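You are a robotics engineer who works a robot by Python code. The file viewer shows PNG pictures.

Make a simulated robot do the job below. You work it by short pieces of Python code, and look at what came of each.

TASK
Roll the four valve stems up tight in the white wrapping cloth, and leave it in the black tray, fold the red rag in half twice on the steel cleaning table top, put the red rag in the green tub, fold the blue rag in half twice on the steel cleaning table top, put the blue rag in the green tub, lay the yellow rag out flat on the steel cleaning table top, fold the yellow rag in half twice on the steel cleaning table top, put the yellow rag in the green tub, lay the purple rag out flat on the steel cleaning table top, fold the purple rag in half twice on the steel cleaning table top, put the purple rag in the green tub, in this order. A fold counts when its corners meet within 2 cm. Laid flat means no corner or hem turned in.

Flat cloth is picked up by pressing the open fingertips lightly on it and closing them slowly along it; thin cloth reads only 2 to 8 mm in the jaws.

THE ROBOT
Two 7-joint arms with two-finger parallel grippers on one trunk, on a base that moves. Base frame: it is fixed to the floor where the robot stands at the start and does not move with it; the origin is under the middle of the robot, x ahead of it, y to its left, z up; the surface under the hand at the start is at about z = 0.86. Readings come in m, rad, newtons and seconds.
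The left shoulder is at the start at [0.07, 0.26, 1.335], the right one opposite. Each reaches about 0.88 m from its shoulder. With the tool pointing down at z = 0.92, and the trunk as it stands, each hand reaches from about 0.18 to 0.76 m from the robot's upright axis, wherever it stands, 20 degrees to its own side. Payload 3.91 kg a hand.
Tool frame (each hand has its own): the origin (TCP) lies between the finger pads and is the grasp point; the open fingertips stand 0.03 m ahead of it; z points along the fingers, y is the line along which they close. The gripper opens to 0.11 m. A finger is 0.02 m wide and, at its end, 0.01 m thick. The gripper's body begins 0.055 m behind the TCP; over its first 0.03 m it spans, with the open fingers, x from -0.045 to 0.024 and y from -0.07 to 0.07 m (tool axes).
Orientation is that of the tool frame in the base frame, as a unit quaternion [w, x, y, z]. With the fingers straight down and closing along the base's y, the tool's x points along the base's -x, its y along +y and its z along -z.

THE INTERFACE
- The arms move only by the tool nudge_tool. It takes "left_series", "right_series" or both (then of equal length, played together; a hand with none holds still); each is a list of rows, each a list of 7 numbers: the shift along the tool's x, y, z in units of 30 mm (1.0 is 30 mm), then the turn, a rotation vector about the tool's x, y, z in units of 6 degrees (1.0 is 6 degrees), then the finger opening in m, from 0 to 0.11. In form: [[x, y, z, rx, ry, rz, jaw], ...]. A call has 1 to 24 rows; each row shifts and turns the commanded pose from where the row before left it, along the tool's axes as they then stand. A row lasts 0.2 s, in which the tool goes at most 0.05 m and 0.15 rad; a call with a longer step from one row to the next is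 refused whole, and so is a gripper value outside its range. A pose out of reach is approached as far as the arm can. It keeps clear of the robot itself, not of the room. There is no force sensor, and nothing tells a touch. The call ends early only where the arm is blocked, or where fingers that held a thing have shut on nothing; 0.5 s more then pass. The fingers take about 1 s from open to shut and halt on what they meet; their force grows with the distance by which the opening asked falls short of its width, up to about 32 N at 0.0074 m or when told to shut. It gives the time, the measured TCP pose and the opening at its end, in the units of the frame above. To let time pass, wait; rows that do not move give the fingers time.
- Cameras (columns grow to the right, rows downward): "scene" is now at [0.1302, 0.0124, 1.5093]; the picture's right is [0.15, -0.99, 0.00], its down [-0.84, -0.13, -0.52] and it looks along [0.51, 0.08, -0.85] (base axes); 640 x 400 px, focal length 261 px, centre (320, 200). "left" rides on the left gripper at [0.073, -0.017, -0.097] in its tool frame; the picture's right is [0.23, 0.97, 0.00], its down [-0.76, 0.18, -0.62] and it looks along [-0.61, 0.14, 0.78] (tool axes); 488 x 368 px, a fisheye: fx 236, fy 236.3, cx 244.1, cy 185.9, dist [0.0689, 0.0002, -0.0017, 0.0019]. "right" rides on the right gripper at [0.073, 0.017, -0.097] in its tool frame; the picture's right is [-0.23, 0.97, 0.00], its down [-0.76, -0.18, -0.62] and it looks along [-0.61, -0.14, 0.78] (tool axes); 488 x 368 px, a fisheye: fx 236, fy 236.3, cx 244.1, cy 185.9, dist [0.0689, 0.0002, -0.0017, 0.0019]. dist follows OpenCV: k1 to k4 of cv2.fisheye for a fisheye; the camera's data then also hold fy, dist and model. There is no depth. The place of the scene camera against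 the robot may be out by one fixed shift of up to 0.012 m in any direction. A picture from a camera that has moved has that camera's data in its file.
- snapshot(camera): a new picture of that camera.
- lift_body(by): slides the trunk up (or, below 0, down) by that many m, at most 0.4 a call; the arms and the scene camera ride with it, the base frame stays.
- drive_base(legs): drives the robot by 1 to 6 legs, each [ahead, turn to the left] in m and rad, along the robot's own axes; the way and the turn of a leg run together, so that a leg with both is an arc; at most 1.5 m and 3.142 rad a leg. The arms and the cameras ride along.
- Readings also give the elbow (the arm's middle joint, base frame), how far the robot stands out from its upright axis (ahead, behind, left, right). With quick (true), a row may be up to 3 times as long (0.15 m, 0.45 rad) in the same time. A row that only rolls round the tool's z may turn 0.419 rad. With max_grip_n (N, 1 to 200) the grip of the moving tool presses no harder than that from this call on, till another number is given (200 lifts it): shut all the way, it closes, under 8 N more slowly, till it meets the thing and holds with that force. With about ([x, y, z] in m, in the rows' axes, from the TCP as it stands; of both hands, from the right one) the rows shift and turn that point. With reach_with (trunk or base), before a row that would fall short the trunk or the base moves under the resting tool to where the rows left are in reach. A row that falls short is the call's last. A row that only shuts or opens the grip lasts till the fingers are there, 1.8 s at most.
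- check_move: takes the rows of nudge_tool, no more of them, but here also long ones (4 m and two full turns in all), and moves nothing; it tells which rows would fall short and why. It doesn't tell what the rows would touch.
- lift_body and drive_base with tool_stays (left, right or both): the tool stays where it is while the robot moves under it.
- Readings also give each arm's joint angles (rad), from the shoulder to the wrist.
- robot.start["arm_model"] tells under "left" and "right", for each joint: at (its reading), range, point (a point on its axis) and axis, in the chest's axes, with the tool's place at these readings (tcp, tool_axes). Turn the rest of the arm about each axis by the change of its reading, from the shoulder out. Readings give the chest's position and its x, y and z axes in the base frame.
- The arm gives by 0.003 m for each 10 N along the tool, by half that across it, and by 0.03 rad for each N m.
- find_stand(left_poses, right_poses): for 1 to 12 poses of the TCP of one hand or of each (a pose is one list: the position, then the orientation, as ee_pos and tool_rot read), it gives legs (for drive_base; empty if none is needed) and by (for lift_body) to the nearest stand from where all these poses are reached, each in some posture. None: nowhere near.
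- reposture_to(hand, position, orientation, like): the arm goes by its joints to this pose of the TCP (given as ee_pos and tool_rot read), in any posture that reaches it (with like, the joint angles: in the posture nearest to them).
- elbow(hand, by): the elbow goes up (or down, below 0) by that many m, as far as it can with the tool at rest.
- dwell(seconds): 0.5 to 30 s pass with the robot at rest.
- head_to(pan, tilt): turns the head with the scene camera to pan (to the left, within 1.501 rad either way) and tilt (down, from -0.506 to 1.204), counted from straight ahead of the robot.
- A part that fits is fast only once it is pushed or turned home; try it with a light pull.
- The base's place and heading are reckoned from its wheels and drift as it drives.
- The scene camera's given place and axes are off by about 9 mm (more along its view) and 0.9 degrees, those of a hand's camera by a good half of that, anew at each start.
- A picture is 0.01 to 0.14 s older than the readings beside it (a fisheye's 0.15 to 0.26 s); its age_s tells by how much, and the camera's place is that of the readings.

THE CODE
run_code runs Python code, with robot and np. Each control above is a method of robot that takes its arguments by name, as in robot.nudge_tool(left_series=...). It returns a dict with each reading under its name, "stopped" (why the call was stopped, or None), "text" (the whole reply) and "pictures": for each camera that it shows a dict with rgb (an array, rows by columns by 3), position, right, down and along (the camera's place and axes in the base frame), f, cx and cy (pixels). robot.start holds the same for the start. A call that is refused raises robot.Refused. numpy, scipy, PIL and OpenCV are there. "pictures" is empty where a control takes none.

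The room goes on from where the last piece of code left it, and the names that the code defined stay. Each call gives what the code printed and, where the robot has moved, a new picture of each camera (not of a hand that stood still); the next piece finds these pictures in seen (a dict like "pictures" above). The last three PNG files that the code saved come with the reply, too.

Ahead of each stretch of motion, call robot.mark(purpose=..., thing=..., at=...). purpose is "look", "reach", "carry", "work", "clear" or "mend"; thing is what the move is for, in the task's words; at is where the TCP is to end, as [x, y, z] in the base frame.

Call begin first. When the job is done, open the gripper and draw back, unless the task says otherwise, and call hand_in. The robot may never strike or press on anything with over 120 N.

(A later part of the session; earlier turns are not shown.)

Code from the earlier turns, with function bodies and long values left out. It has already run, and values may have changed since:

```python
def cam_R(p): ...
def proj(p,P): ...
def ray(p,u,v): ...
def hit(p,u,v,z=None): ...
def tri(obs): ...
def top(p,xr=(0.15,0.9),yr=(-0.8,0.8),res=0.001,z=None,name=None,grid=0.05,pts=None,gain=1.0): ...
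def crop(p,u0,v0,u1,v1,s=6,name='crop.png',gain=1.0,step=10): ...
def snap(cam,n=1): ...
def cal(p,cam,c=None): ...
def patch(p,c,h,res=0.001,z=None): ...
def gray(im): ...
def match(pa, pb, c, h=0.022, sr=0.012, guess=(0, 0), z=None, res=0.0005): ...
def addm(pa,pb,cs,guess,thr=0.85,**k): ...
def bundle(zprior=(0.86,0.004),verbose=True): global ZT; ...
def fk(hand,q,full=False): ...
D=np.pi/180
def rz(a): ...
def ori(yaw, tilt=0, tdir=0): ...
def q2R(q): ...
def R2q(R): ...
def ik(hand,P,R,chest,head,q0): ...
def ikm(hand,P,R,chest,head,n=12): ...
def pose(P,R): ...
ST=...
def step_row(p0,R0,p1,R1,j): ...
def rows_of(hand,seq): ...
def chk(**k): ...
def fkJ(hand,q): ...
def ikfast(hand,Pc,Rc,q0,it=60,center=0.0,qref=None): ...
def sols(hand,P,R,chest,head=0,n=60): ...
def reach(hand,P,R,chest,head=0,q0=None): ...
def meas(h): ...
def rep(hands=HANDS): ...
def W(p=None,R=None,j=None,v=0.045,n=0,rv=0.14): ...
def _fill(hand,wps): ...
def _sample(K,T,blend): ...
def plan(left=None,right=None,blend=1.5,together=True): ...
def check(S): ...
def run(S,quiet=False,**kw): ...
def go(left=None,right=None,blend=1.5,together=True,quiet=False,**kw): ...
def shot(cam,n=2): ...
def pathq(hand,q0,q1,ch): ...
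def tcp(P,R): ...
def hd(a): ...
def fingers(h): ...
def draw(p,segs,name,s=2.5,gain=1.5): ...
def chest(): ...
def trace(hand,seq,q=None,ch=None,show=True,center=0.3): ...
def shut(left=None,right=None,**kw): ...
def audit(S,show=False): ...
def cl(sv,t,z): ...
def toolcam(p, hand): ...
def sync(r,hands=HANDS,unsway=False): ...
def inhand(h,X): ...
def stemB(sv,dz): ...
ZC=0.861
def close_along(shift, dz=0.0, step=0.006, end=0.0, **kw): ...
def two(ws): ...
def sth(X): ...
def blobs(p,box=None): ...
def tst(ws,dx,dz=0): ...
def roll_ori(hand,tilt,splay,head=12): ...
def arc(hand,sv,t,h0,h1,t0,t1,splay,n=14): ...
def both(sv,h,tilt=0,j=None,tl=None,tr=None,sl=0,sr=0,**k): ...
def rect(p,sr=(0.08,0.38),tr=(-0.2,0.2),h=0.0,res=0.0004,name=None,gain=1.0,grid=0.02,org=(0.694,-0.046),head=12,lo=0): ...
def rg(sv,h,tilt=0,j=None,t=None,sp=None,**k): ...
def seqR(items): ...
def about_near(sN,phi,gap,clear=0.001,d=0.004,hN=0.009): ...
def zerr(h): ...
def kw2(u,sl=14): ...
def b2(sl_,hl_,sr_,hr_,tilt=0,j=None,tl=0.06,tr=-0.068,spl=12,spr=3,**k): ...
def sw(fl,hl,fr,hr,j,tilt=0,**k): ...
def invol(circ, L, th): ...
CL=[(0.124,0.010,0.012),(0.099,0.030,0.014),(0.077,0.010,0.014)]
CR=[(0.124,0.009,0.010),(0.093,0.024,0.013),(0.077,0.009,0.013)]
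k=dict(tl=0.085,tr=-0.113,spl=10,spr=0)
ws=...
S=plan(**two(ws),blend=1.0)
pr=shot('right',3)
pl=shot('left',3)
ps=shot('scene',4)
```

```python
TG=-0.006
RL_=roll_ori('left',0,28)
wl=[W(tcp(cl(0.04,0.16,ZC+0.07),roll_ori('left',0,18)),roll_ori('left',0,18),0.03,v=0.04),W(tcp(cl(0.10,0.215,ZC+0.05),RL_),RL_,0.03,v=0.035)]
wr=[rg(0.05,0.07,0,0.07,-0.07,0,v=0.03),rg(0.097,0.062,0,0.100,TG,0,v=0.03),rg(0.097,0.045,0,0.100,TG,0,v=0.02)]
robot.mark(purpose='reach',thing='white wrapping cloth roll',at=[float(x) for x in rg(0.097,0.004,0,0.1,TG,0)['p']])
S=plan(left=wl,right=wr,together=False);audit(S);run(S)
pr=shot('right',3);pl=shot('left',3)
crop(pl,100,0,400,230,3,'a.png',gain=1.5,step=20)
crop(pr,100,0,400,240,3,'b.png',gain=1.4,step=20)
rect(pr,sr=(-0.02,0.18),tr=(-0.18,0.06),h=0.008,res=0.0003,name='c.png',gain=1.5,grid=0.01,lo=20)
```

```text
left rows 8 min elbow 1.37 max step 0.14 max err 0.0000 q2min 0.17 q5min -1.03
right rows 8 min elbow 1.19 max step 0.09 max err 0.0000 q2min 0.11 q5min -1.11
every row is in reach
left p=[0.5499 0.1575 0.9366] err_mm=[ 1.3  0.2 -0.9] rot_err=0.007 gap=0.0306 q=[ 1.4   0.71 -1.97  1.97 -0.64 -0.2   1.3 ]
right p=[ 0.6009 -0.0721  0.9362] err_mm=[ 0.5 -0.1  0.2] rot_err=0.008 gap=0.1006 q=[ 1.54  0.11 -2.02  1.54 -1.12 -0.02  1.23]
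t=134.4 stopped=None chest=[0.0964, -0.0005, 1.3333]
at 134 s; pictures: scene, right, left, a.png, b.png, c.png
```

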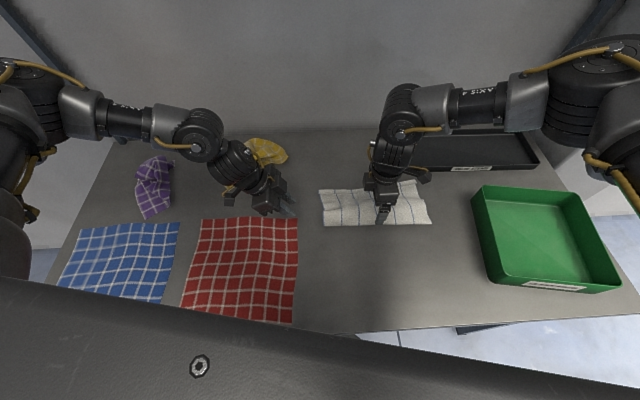

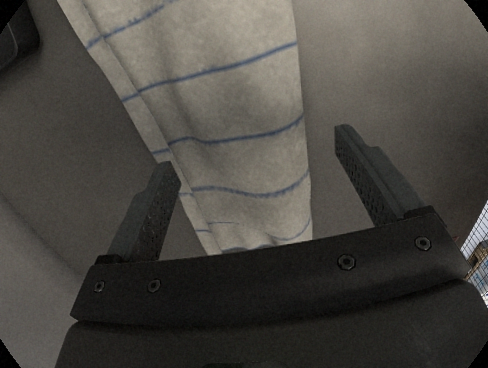

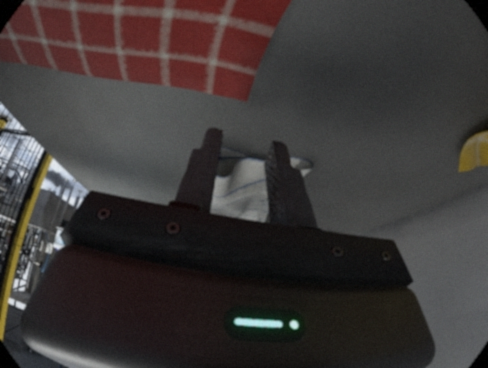

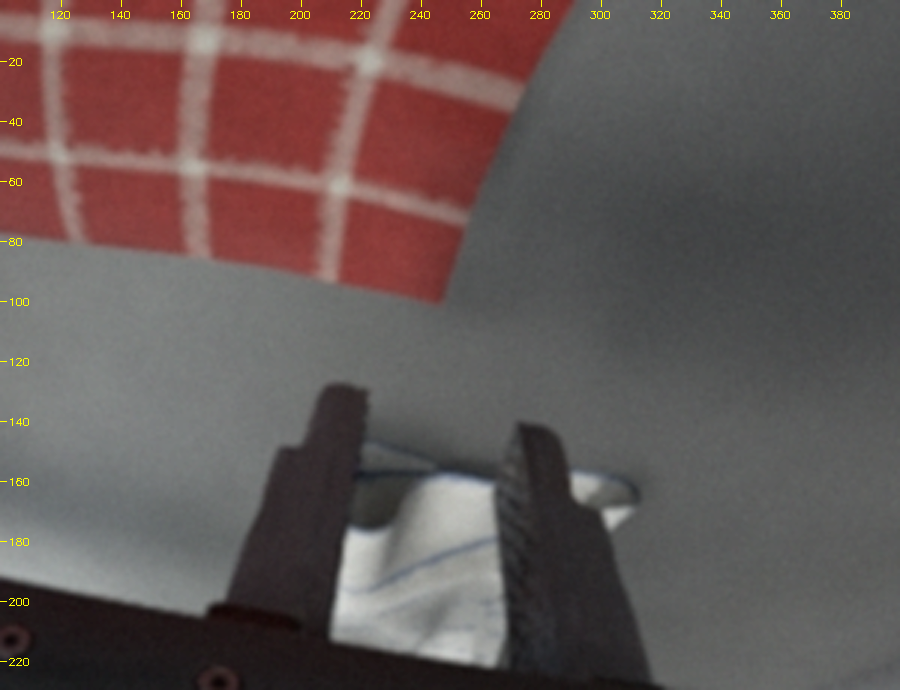

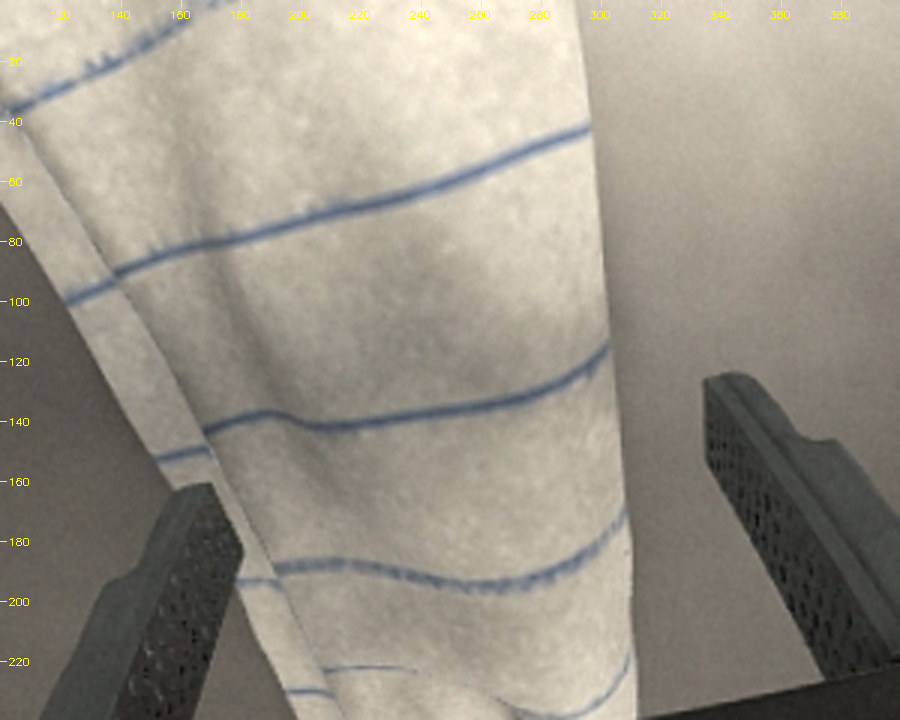

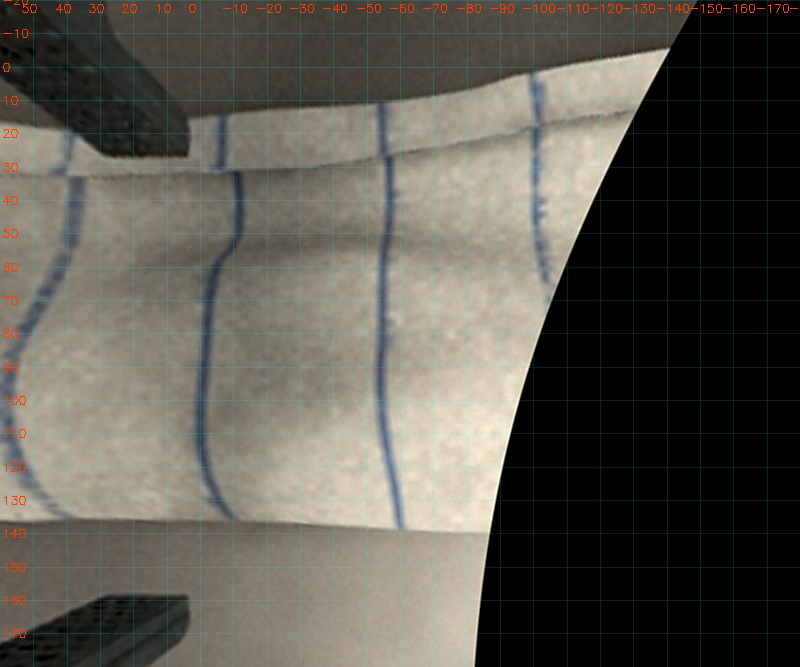

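```python
S=plan(right=[rg(0.098,0.018,0,0.100,TG,0,v=0.02),rg(0.098,0.0035,0,0.098,TG,0,v=0.008)])
pL,RL_=ST['cmd']['left'];n=len(S['right']);S['left']=[(pL,RL_,0.03+0.06*(i+1)/n) for i in range(n)]
run(S)
robot.mark(purpose='work',thing='white wrapping cloth roll (squeeze it tight)',at=[float(x) for x in rg(0.1,0.0035,0,0.1,TG,0)['p']])
run(seqR([rg(0.0985,0.0035,0,0.088,TG,0),rg(0.099,0.0035,0,0.078,TG,0),rg(0.0995,0.0035,0,0.070,TG,0),rg(0.1,0.0035,0,0.063,TG,0),rg(0.1,0.0035,0,0.057,TG,0),rg(0.1,0.0035,0,0.051,TG,0),rg(0.1,0.0035,0,0.046,TG,0),rg(0.1,0.0035,0,0.046,TG,0)]))
pr=shot('right',3);pl=shot('left',3)
crop(pl,160,110,340,230,5,'a.png',gain=1.5,step=20)
crop(pr,100,0,400,240,3,'b.png',gain=1.4,step=20)
ps=shot('scene',4);rect(ps,sr=(-0.06,0.2),tr=(-0.2,0.2),h=0.01,res=0.0004,name='c.png',gain=1.3)
```

```text
right p=[ 0.6003 -0.0718  0.8946] err_mm=[0.9 0.4 0.1] rot_err=0.007 gap=0.0976 q=[ 1.47  0.08 -2.08  1.45 -1.05 -0.05  1.18]
left p=[0.5499 0.1578 0.9364] err_mm=[ 1.3  0.5 -1.1] rot_err=0.007 gap=0.0898 q=[ 1.4   0.71 -1.98  1.97 -0.63 -0.2   1.29]
t=135.7 stopped=None chest=[0.0963, -0.0004, 1.3349]
right p=[ 0.5985 -0.0725  0.8959] err_mm=[1.1 0.2 1.4] rot_err=0.006 gap=0.0592 q=[ 1.47  0.08 -2.08  1.46 -1.05 -0.04  1.18]
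t=138.5 stopped=None chest=[0.0959, -0.0003, 1.3349]
at 139 s; pictures: scene, right, left, a.png, b.png, c.png
```

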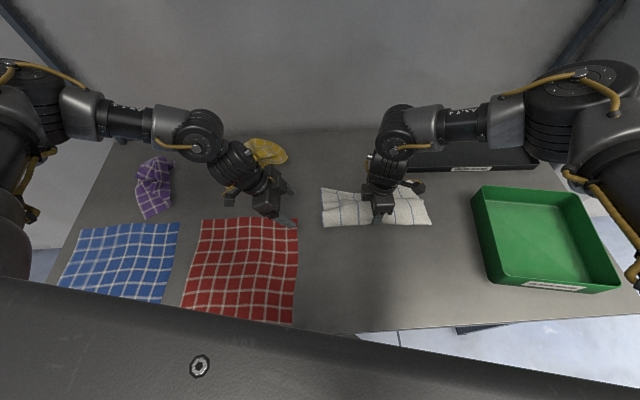

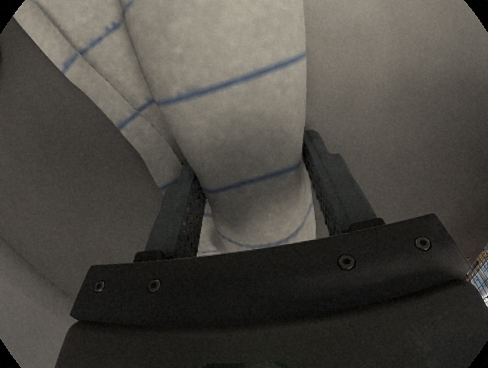

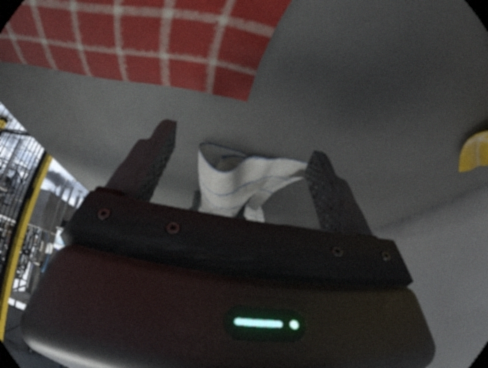

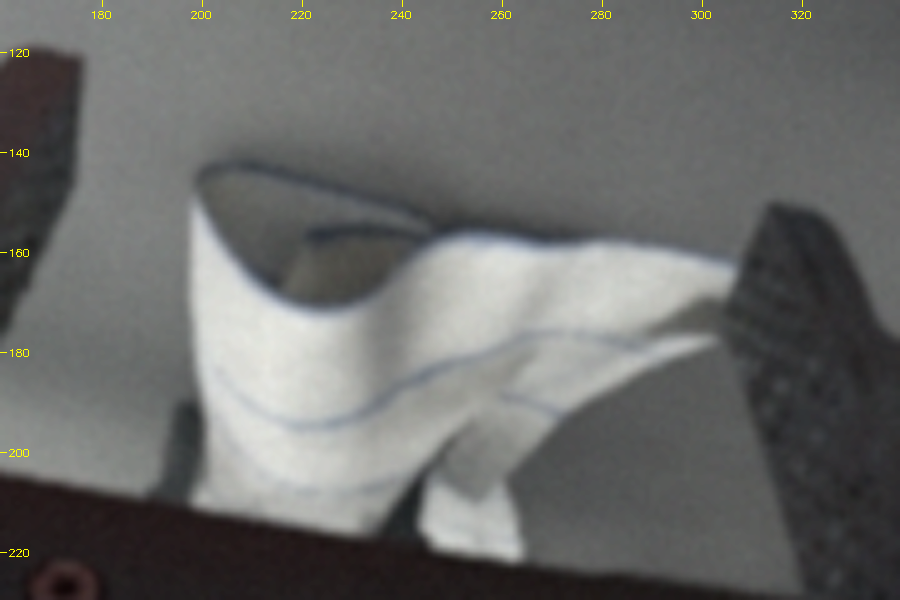

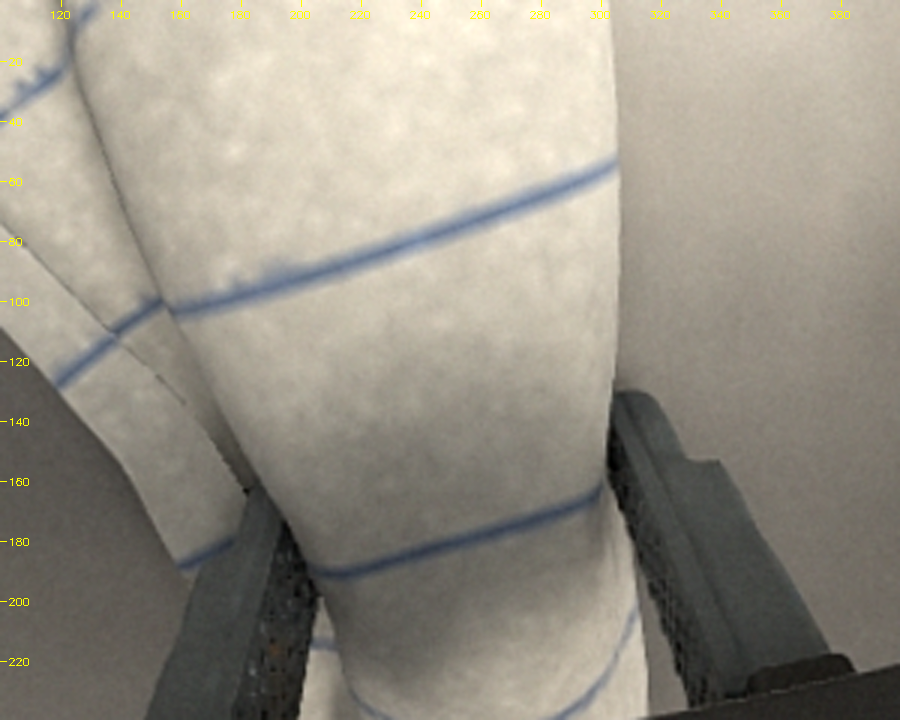

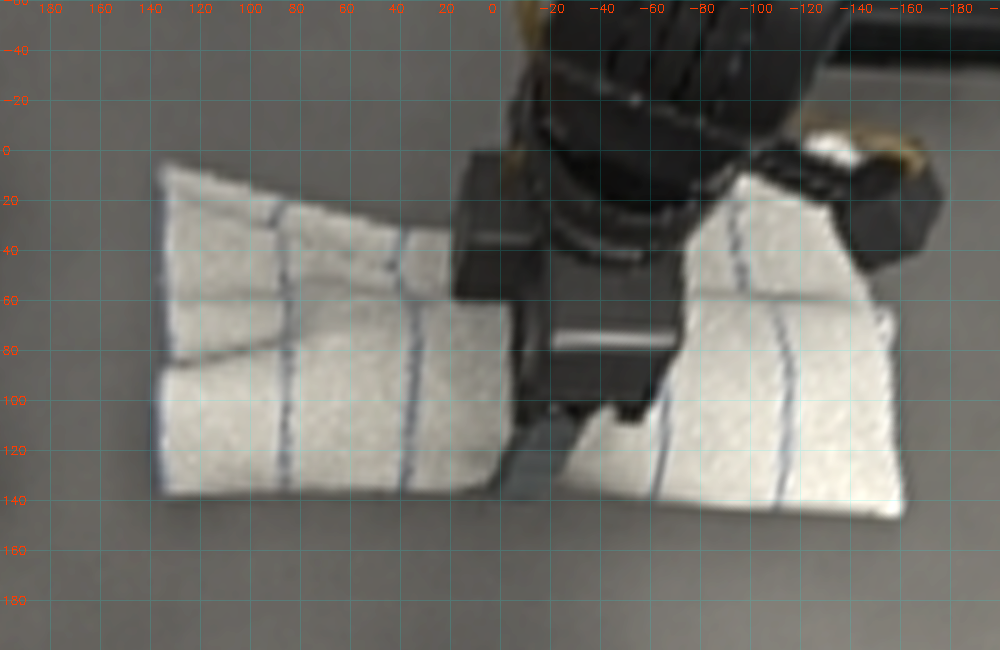

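```python
robot.mark(purpose='carry',thing='white wrapping cloth roll',at=[0.87,-0.345,0.90])
S=plan(right=[rg(0.1,0.012,0,0.0,TG,0,v=0.005),rg(0.1,0.04,0,0.0,TG,0,v=0.012),rg(0.095,0.065,0,0.0,TG,0,v=0.015)])
S['right']=[(p,R,0.0) for p,R,j in S['right']]
run(S)
pr=shot('right',3);pl=shot('left',3)
crop(pl,150,110,340,240,5,'a.png',gain=1.5,step=20)
crop(pr,100,0,400,240,3,'b.png',gain=1.4,step=20)
ps=shot('scene',4);crop(ps,300,150,460,240,6,'c.png',gain=1.3)
```

```text
STOPPED time: 140.4
left_ee_pos: [0.5499, 0.1578, 0.9365]
left_tool_rot: [0.19, 0.61, 0.754, -0.155]
left_finger_gap: 0.0898
left_joint angles: [1.4, 0.714, -1.976, 1.969, -0.634, -0.204, 1.292]
left_elbow: [0.465, 0.486, 1.271]
right_ee_pos: [0.6025, -0.0721, 0.953]
right_tool_rot: [0.0, 0.777, -0.63, 0.001]
right_finger_gap: 0.0
right_joint angles: [1.566, 0.115, -2.011, 1.56, -1.131, -0.003, 1.237]
right_elbow: [0.545, -0.276, 1.32]
right joints allow a turn about the tool's z of: [1.745, -4.363]
trunk travel left (down, up): [-0.845, 0.095]
robot x, y, heading: [0.0988, -0.0008, -0.002]
stands out: [0.57, 0.28, 0.56, 0.35]
chest position: [0.0962, -0.0003, 1.3349]
chest axes: [[1.0, -0.0005, -0.0001], [0.0005, 1.0, -0.0002], [0.0001, 0.0002, 1.0]]
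head pan, tilt: [0.154, 1.025]
stopped in row 8 (right hand): the held thing left the tool; the commanded pose is now the measured one
right p=[ 0.6025 -0.0721  0.953 ] err_mm=[ 0.2 -0.5 -3. ] rot_err=0.002 gap=0.0000 q=[ 1.57  0.12 -2.01  1.56 -1.13 -0.    1.24]
t=140.4 stopped=stopped in row 8 (right hand): the held thing left the tool; the commanded pose is now the measured one chest=[0.0962, -0.0003, 1.3349]
Traceback (most recent call last):
  File "code86", line 4, in <module>
    run(S)
    ~~~^^^
  File "code13", line 42, in run
    print('STOPPED',r['text']);rep(tuple(S));sync(r,tuple(S));raise RuntimeError('stopped')
                                                              ^^^^^^^^^^^^^^^^^^^^^^^^^^^^^
RuntimeError: stopped
at 140 s; pictures: scene, right
```

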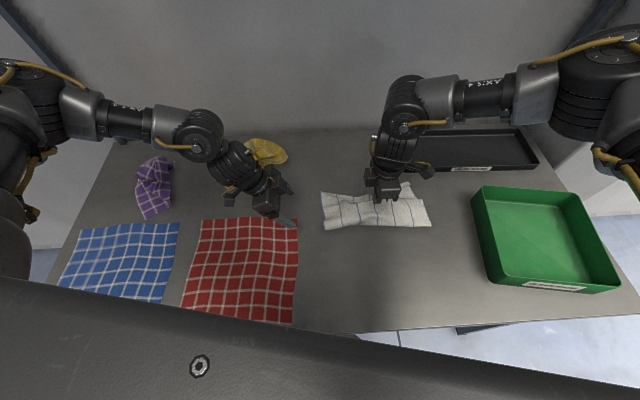

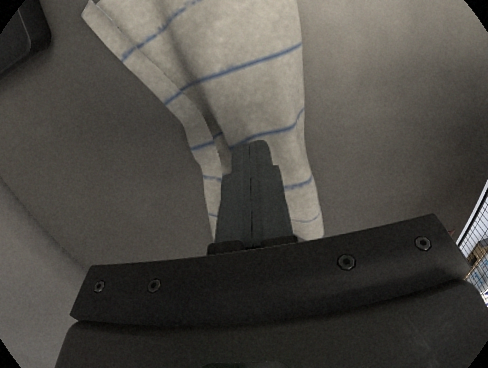

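```python
ST['jaw']['right']=0.0
pr=shot('right',4);pl=shot('left',4);ps=shot('scene',5)
crop(pl,150,110,340,240,5,'a.png',gain=1.5,step=20)
rect(pr,sr=(-0.02,0.18),tr=(-0.19,0.10),h=0.01,res=0.0003,name='b.png',gain=1.5,grid=0.01,lo=20)
rect(ps,sr=(-0.04,0.2),tr=(-0.2,0.2),h=0.01,res=0.0004,name='c.png',gain=1.5,lo=30)
```

```text
at 140 s; pictures: a.png, b.png, c.png
```

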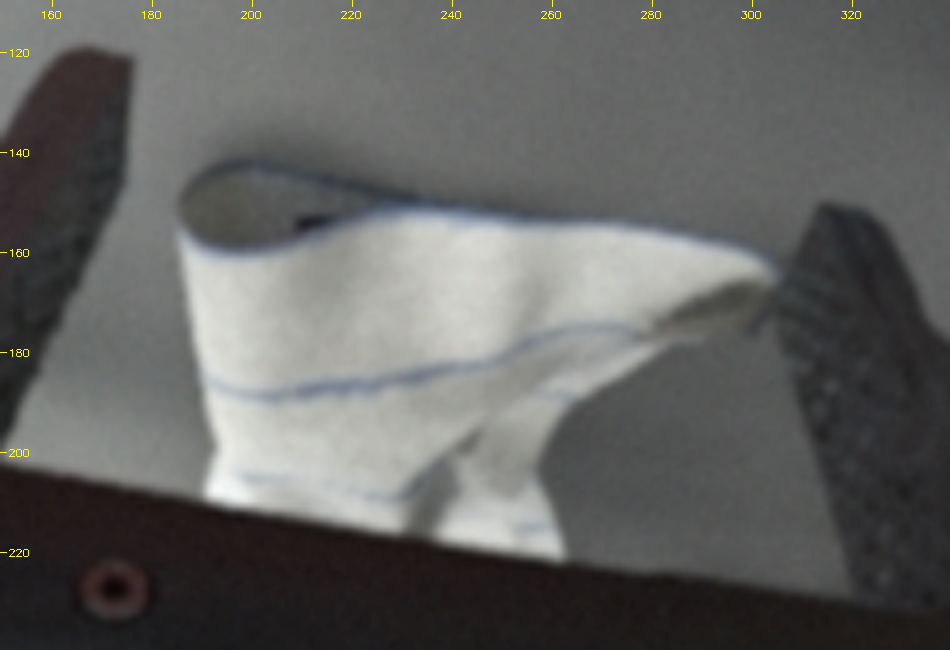

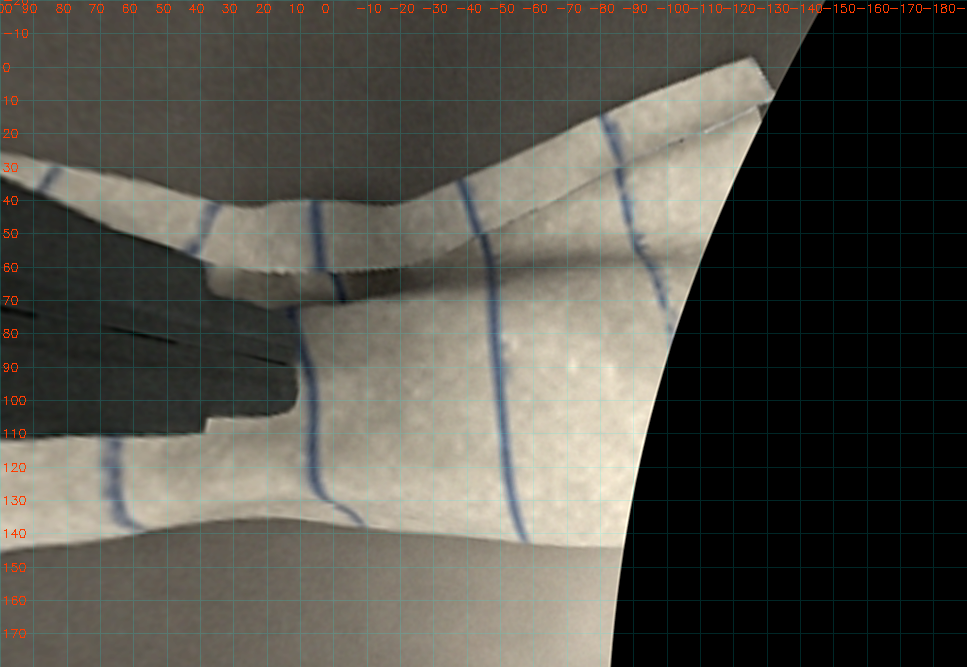

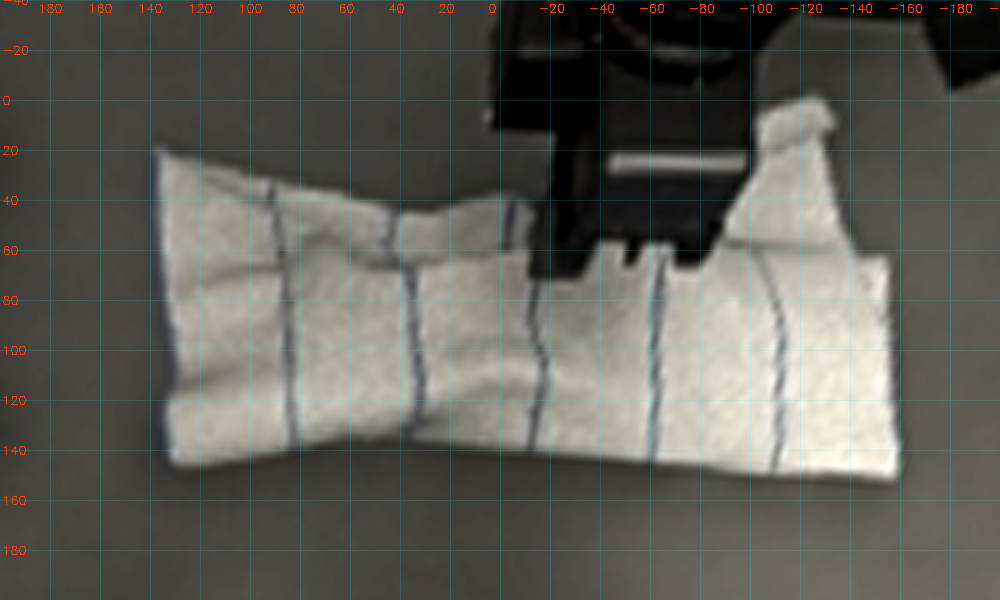

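```python
crop(pr,150,0,350,250,4,'a.png',gain=1.5,step=10)
crop(ps,315,180,440,240,8,'b.png',gain=1.4,step=5)
print('right cam',np.round(sth(pr['position']),3),'scene',np.round(sth(ps['position']),3),'left',np.round(sth(pl['position']),3))
for uv in [(225,208),(210,205),(195,203),(230,210)]:
    for t in (0.035,): 
        # intersect left ray with plane t=const
        a=hit(pl,uv[0],uv[1],ZC);o=np.array(pl['position']);A=sth(o);B=sth(a);f=(t-A[1])/(B[1]-A[1]);print(uv,np.round(A+f*(B-A),3))
for uv in [(191,185),(205,189),(225,187),(250,181),(265,175)]:
    t=0.083
    a=hit(pl,uv[0],uv[1],ZC);o=np.array(pl['position']);A=sth(o);B=sth(a);f=(t-A[1])/(B[1]-A[1]);print(uv,np.round(A+f*(B-A),3))
```

```text
right cam [ 0.108 -0.079  0.183] scene [0.446 0.156 0.651] left [0.115 0.344 0.132]
(225, 208) [0.091 0.035 0.035]
(210, 205) [0.112 0.035 0.034]
(195, 203) [0.133 0.035 0.035]
(230, 210) [0.084 0.035 0.036]
(191, 185) [0.139 0.083 0.03 ]
(205, 189) [0.122 0.083 0.031]
(225, 187) [0.099 0.083 0.024]
(250, 181) [0.07  0.083 0.01 ]
(265, 175) [ 0.051  0.083 -0.002]
at 140 s; pictures: a.png, b.png
```

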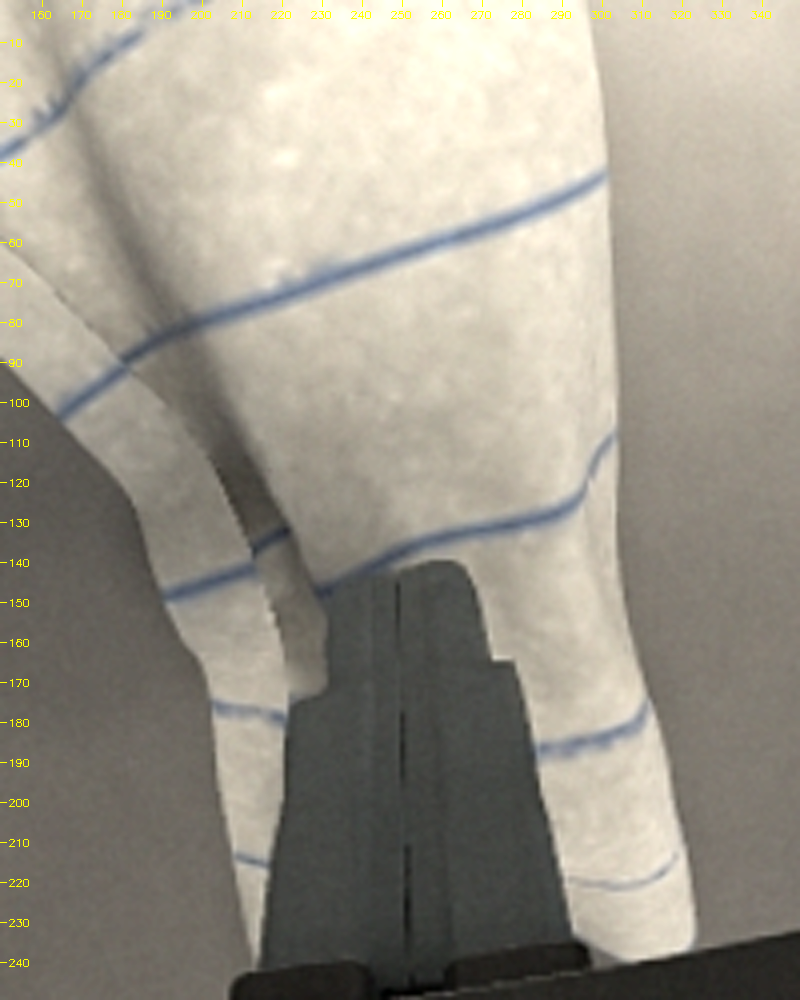

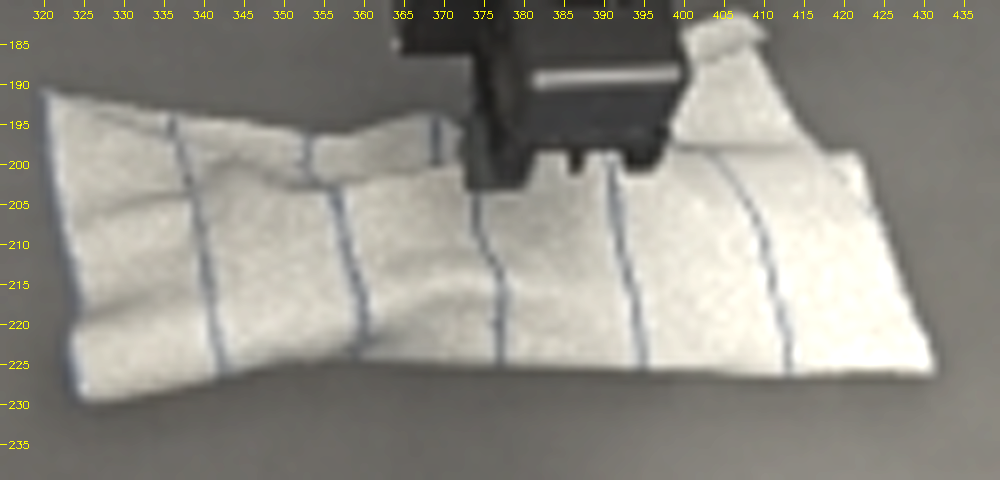

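```python
TG=0.0
robot.mark(purpose='mend',thing='white wrapping cloth roll (grip anew, by its top stem)',at=[float(x) for x in rg(0.1,0.019,0,0.046,TG,0)['p']])
go(right=[rg(0.108,0.060,0,0.046,TG,0,n=4),rg(0.113,0.046,0,0.046,TG,0,v=0.012),rg(0.108,0.039,0,0.046,TG,0,v=0.008),rg(0.100,0.034,0,0.046,TG,0,v=0.008),rg(0.100,0.026,0,0.046,TG,0,v=0.006)],blend=1.0)
pr=shot('right',3);pl=shot('left',3)
crop(pl,150,110,340,240,5,'a.png',gain=1.5,step=20)
crop(pr,130,0,370,250,4,'b.png',gain=1.5,step=20)
```

```text
right p=[ 0.5961 -0.0671  0.9169] err_mm=[-0.1 -0.3 -0.1] rot_err=0.003 gap=0.0459 q=[ 1.49  0.09 -2.03  1.51 -1.1  -0.05  1.22]
t=142.7 stopped=None chest=[0.0963, -0.0004, 1.3349]
at 143 s; pictures: scene, right, a.png, b.png
```

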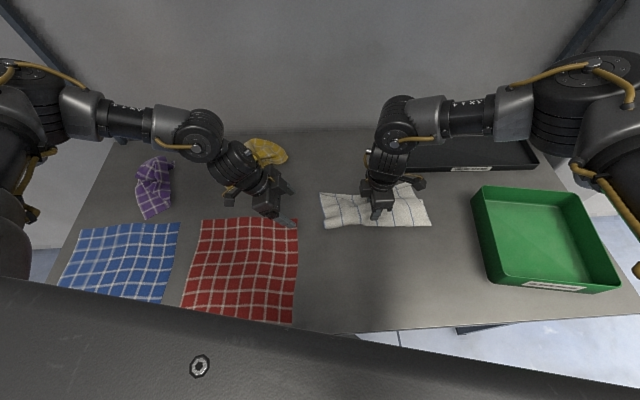

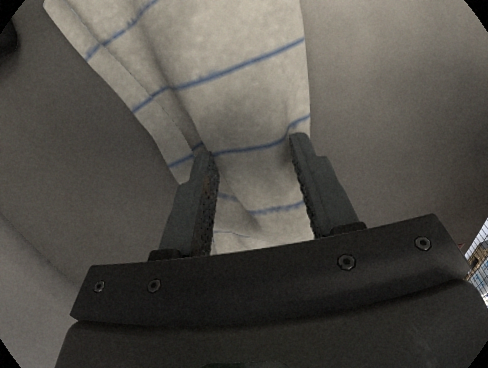

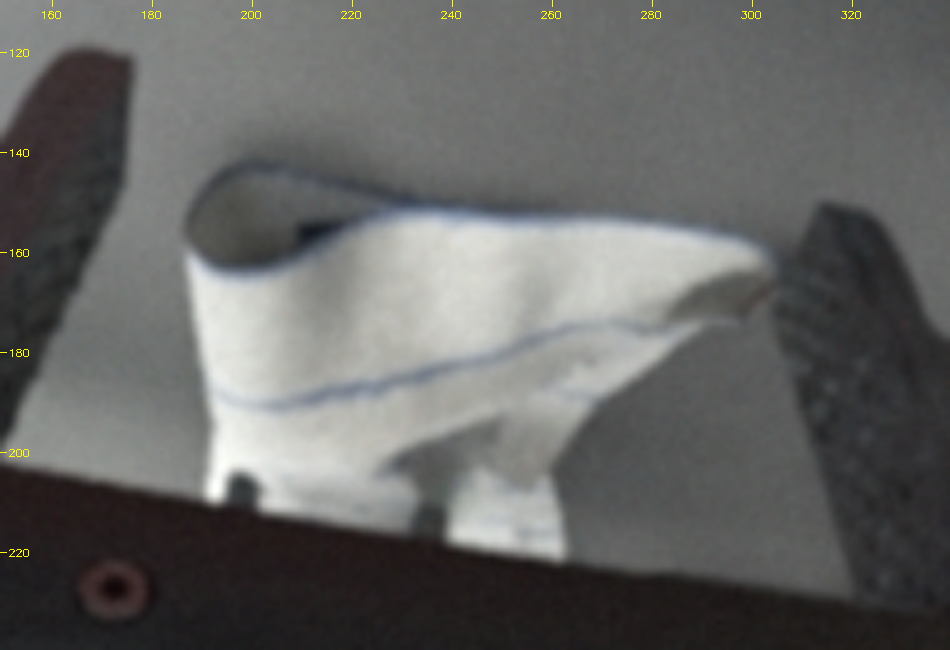

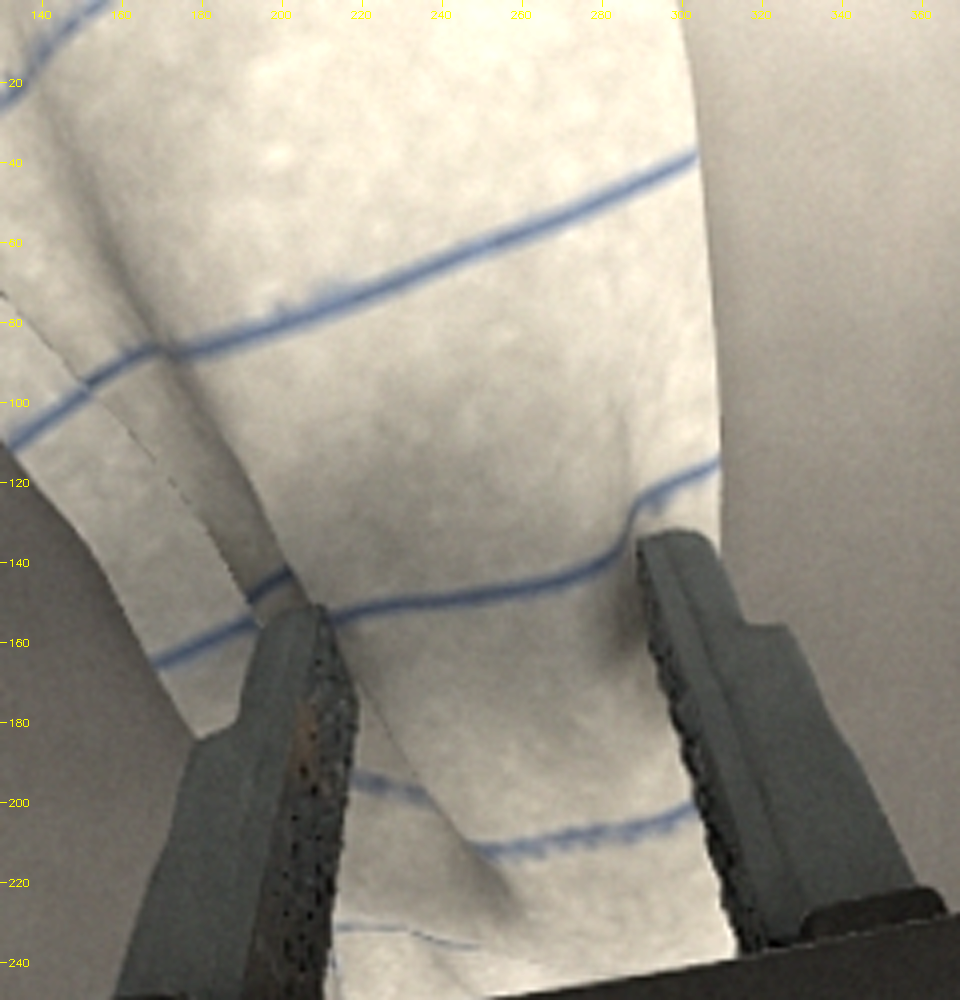

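```python
go(right=[rg(0.100,0.0175,0,0.046,TG,0,v=0.004)],blend=1.0)
pr=shot('right',3)
crop(pr,130,0,370,250,4,'b.png',gain=1.5,step=20)
```

```text
right p=[ 0.5961 -0.0663  0.9087] err_mm=[-0.1  0.5  0.2] rot_err=0.002 gap=0.0459 q=[ 1.48  0.09 -2.04  1.49 -1.09 -0.06  1.2 ]
t=143.8 stopped=None chest=[0.0963, -0.0004, 1.3349]
at 144 s; pictures: scene, right, b.png
```

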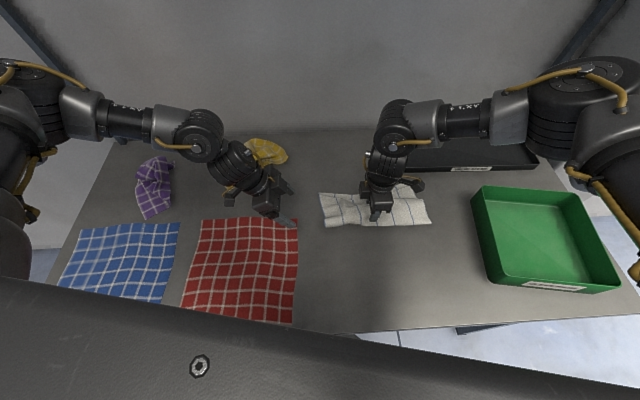

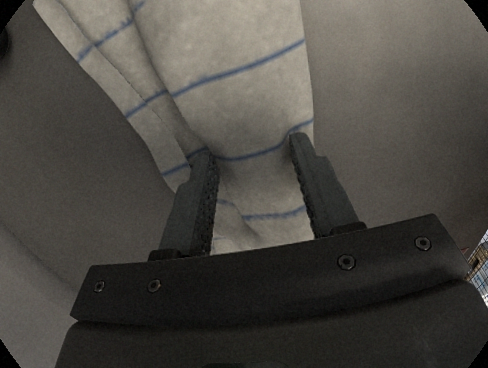

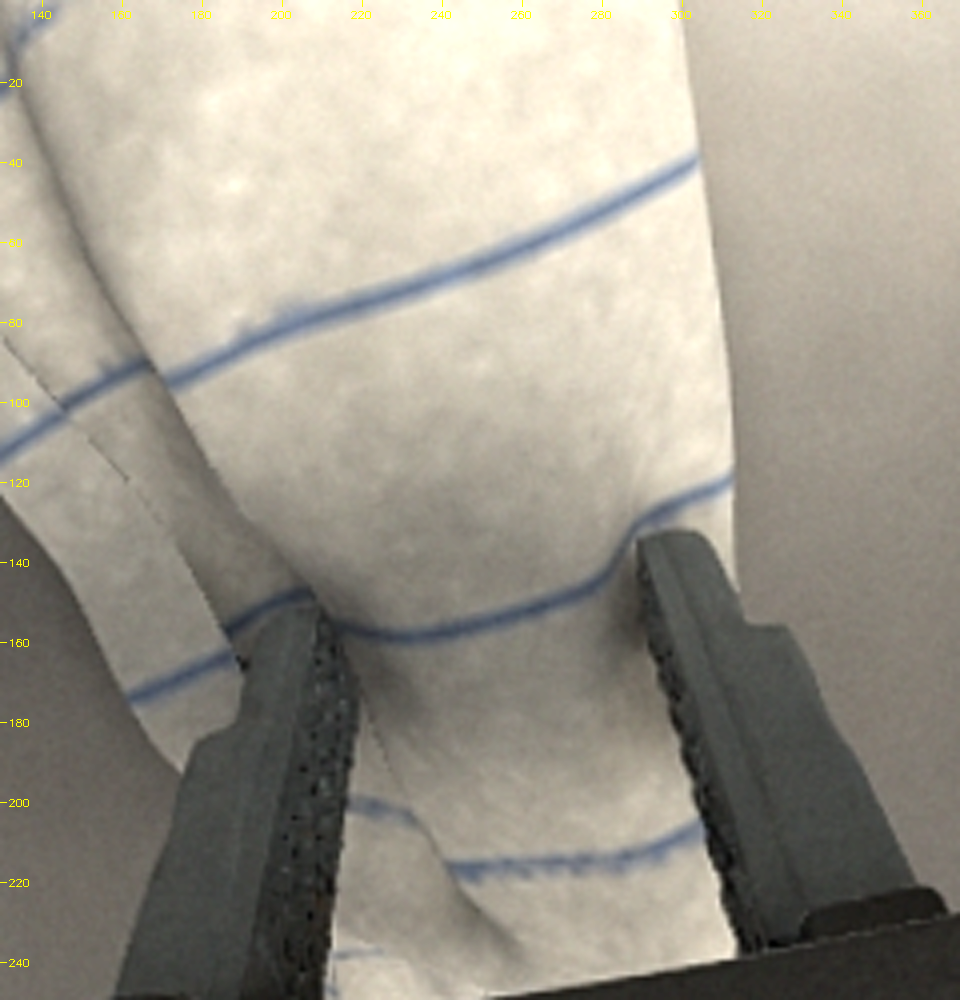

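```python
run(seqR([rg(0.100,0.0175,0,j,TG,0) for j in (0.040,0.034,0.028,0.022,0.016,0.010,0.004,0.0,0.0)]))
pr=shot('right',3);pl=shot('left',3)
crop(pl,150,110,340,240,5,'a.png',gain=1.5,step=20)
crop(pr,130,0,370,250,4,'b.png',gain=1.5,step=20)
ps=shot('scene',4);rect(ps,sr=(-0.04,0.2),tr=(-0.2,0.2),h=0.01,res=0.0004,name='c.png',gain=1.5,lo=30)
```

```text
right p=[ 0.5963 -0.067   0.909 ] err_mm=[ 0.1 -0.2  0.5] rot_err=0.005 gap=0.0160 q=[ 1.48  0.09 -2.04  1.49 -1.09 -0.05  1.2 ]
t=146.4 stopped=None chest=[0.0963, -0.0004, 1.3349]
at 147 s; pictures: scene, right, a.png, b.png, c.png
```

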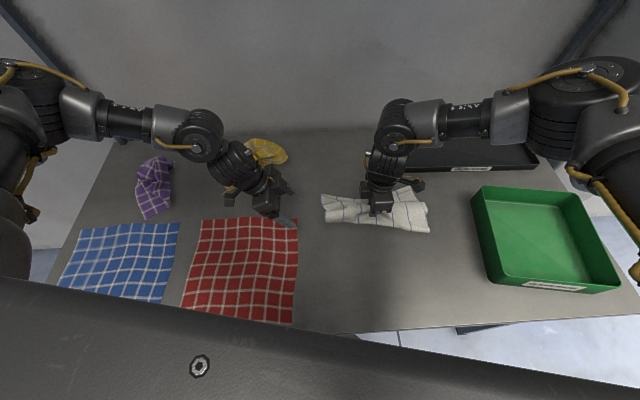

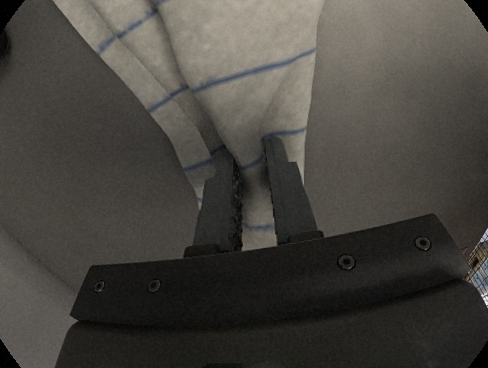

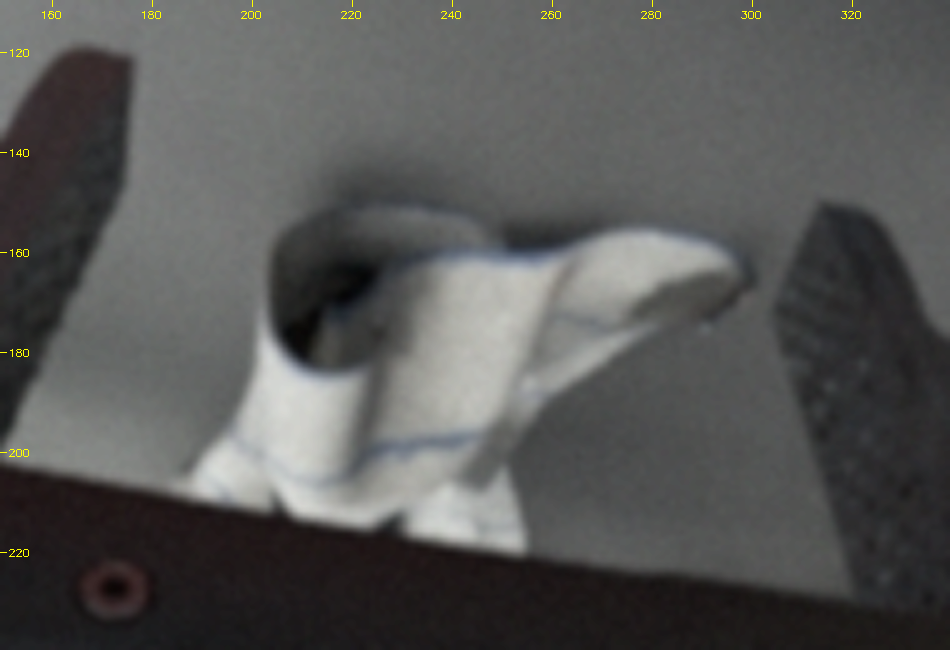

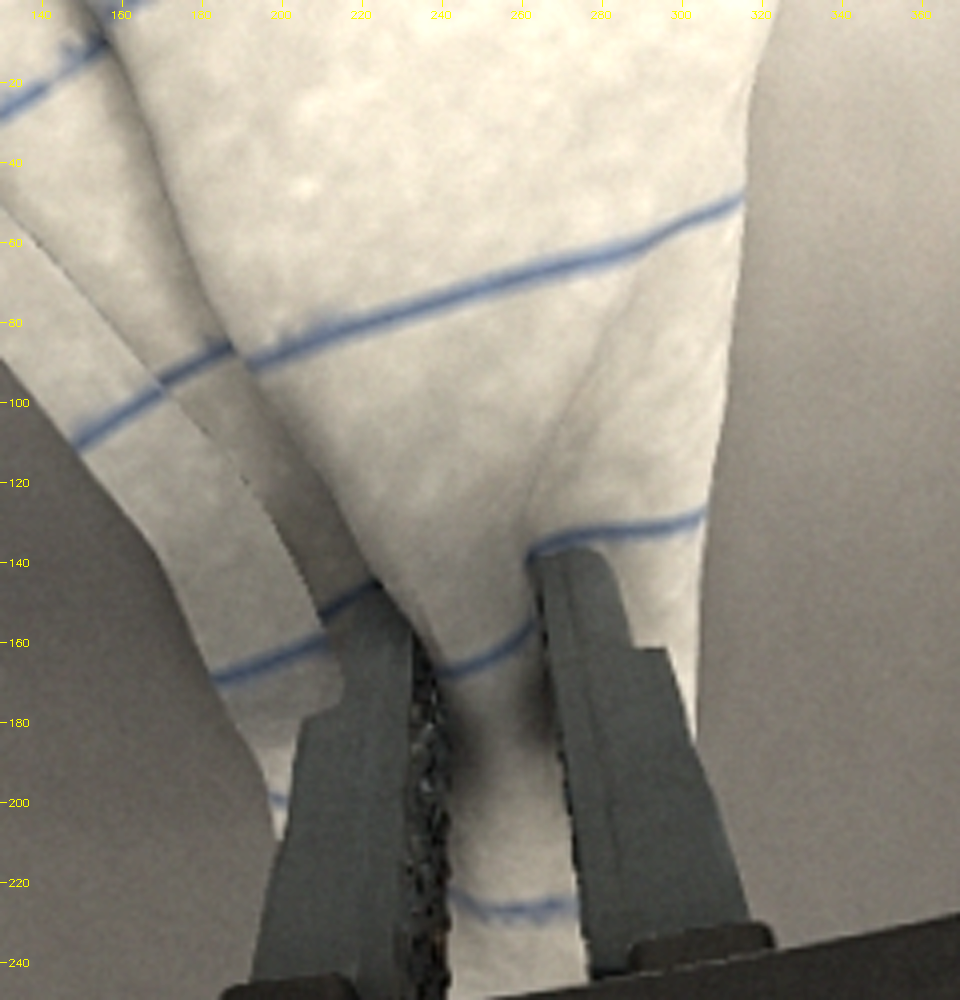

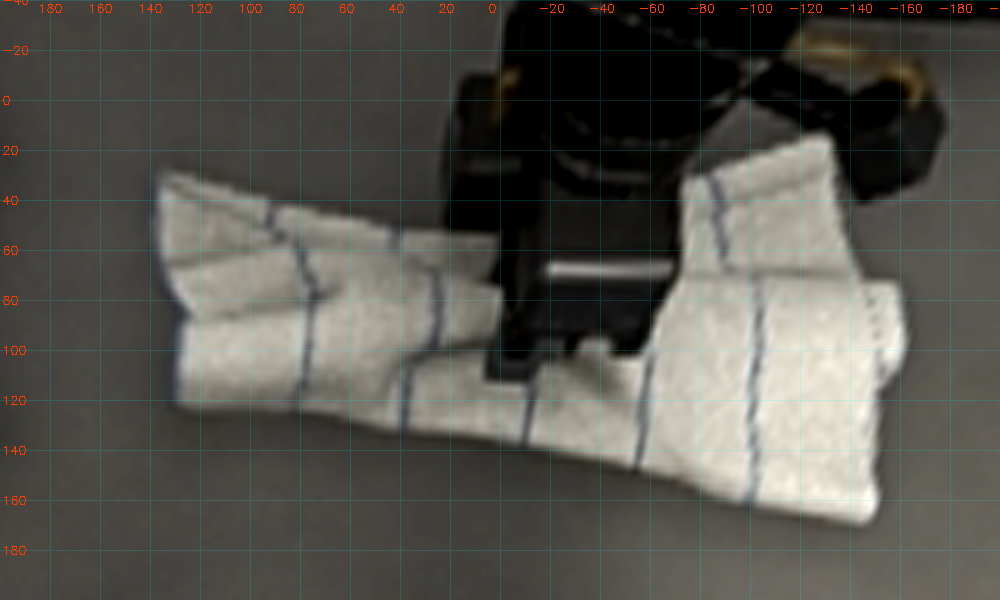

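```python
k=dict(tl=0.108,tr=-0.108,spl=4,spr=0)
wl,wr=b2(0.04,0.03,0.025,0.03,0,0.028,**k,v=0.03)
robot.mark(purpose='mend',thing='white wrapping cloth (open the slack wrap)',at=[float(x) for x in wr['p']])
Wr=[rg(0.1,0.0185,0,0.034,0.0,0,n=3),rg(0.1,0.06,0,0.036,0.0,0,v=0.02),rg(0.06,0.065,0,0.03,-0.07,0,v=0.03),wr]
Wl=[W(n=3),b2(0.05,0.055,0,0,0,0.035,tl=0.14,spl=10,v=0.025)[0],wl]
S=plan(left=Wl,right=Wr,together=False);audit(S);run(S)
pr=shot('right',4);pl=shot('left',4);ps=shot('scene',4)
rect(pl,sr=(-0.02,0.16),tr=(-0.02,0.17),h=0.002,res=0.00022,name='a.png',gain=1.6,grid=0.01,lo=20)
rect(pr,sr=(-0.02,0.18),tr=(-0.18,0.01),h=0.002,res=0.00022,name='b.png',gain=1.6,grid=0.01,lo=30)
rect(ps,sr=(-0.04,0.2),tr=(-0.2,0.2),h=0.01,res=0.0004,name='c.png',gain=1.5,lo=30)
```

```text
left rows 12 min elbow 1.36 max step 0.14 max err 0.0000 q2min 0.10 q5min -1.10
right rows 12 min elbow 1.16 max step 0.12 max err 0.0000 q2min 0.09 q5min -1.11
every row is in reach
left p=[0.6334 0.0535 0.9213] err_mm=[1.4 0.1 0.4] rot_err=0.010 gap=0.0292 q=[ 1.48  0.1  -2.    1.38 -1.04  0.    1.51]
right p=[ 0.6926 -0.1571  0.9211] err_mm=[ 0.6 -0.3  0.1] rot_err=0.005 gap=0.0286 q=[ 1.52  0.18 -2.1   1.17 -1.04  0.15  0.84]
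t=150.6 stopped=None chest=[0.0963, -0.0006, 1.3358]
at 151 s; pictures: scene, right, left, a.png, b.png, c.png
```

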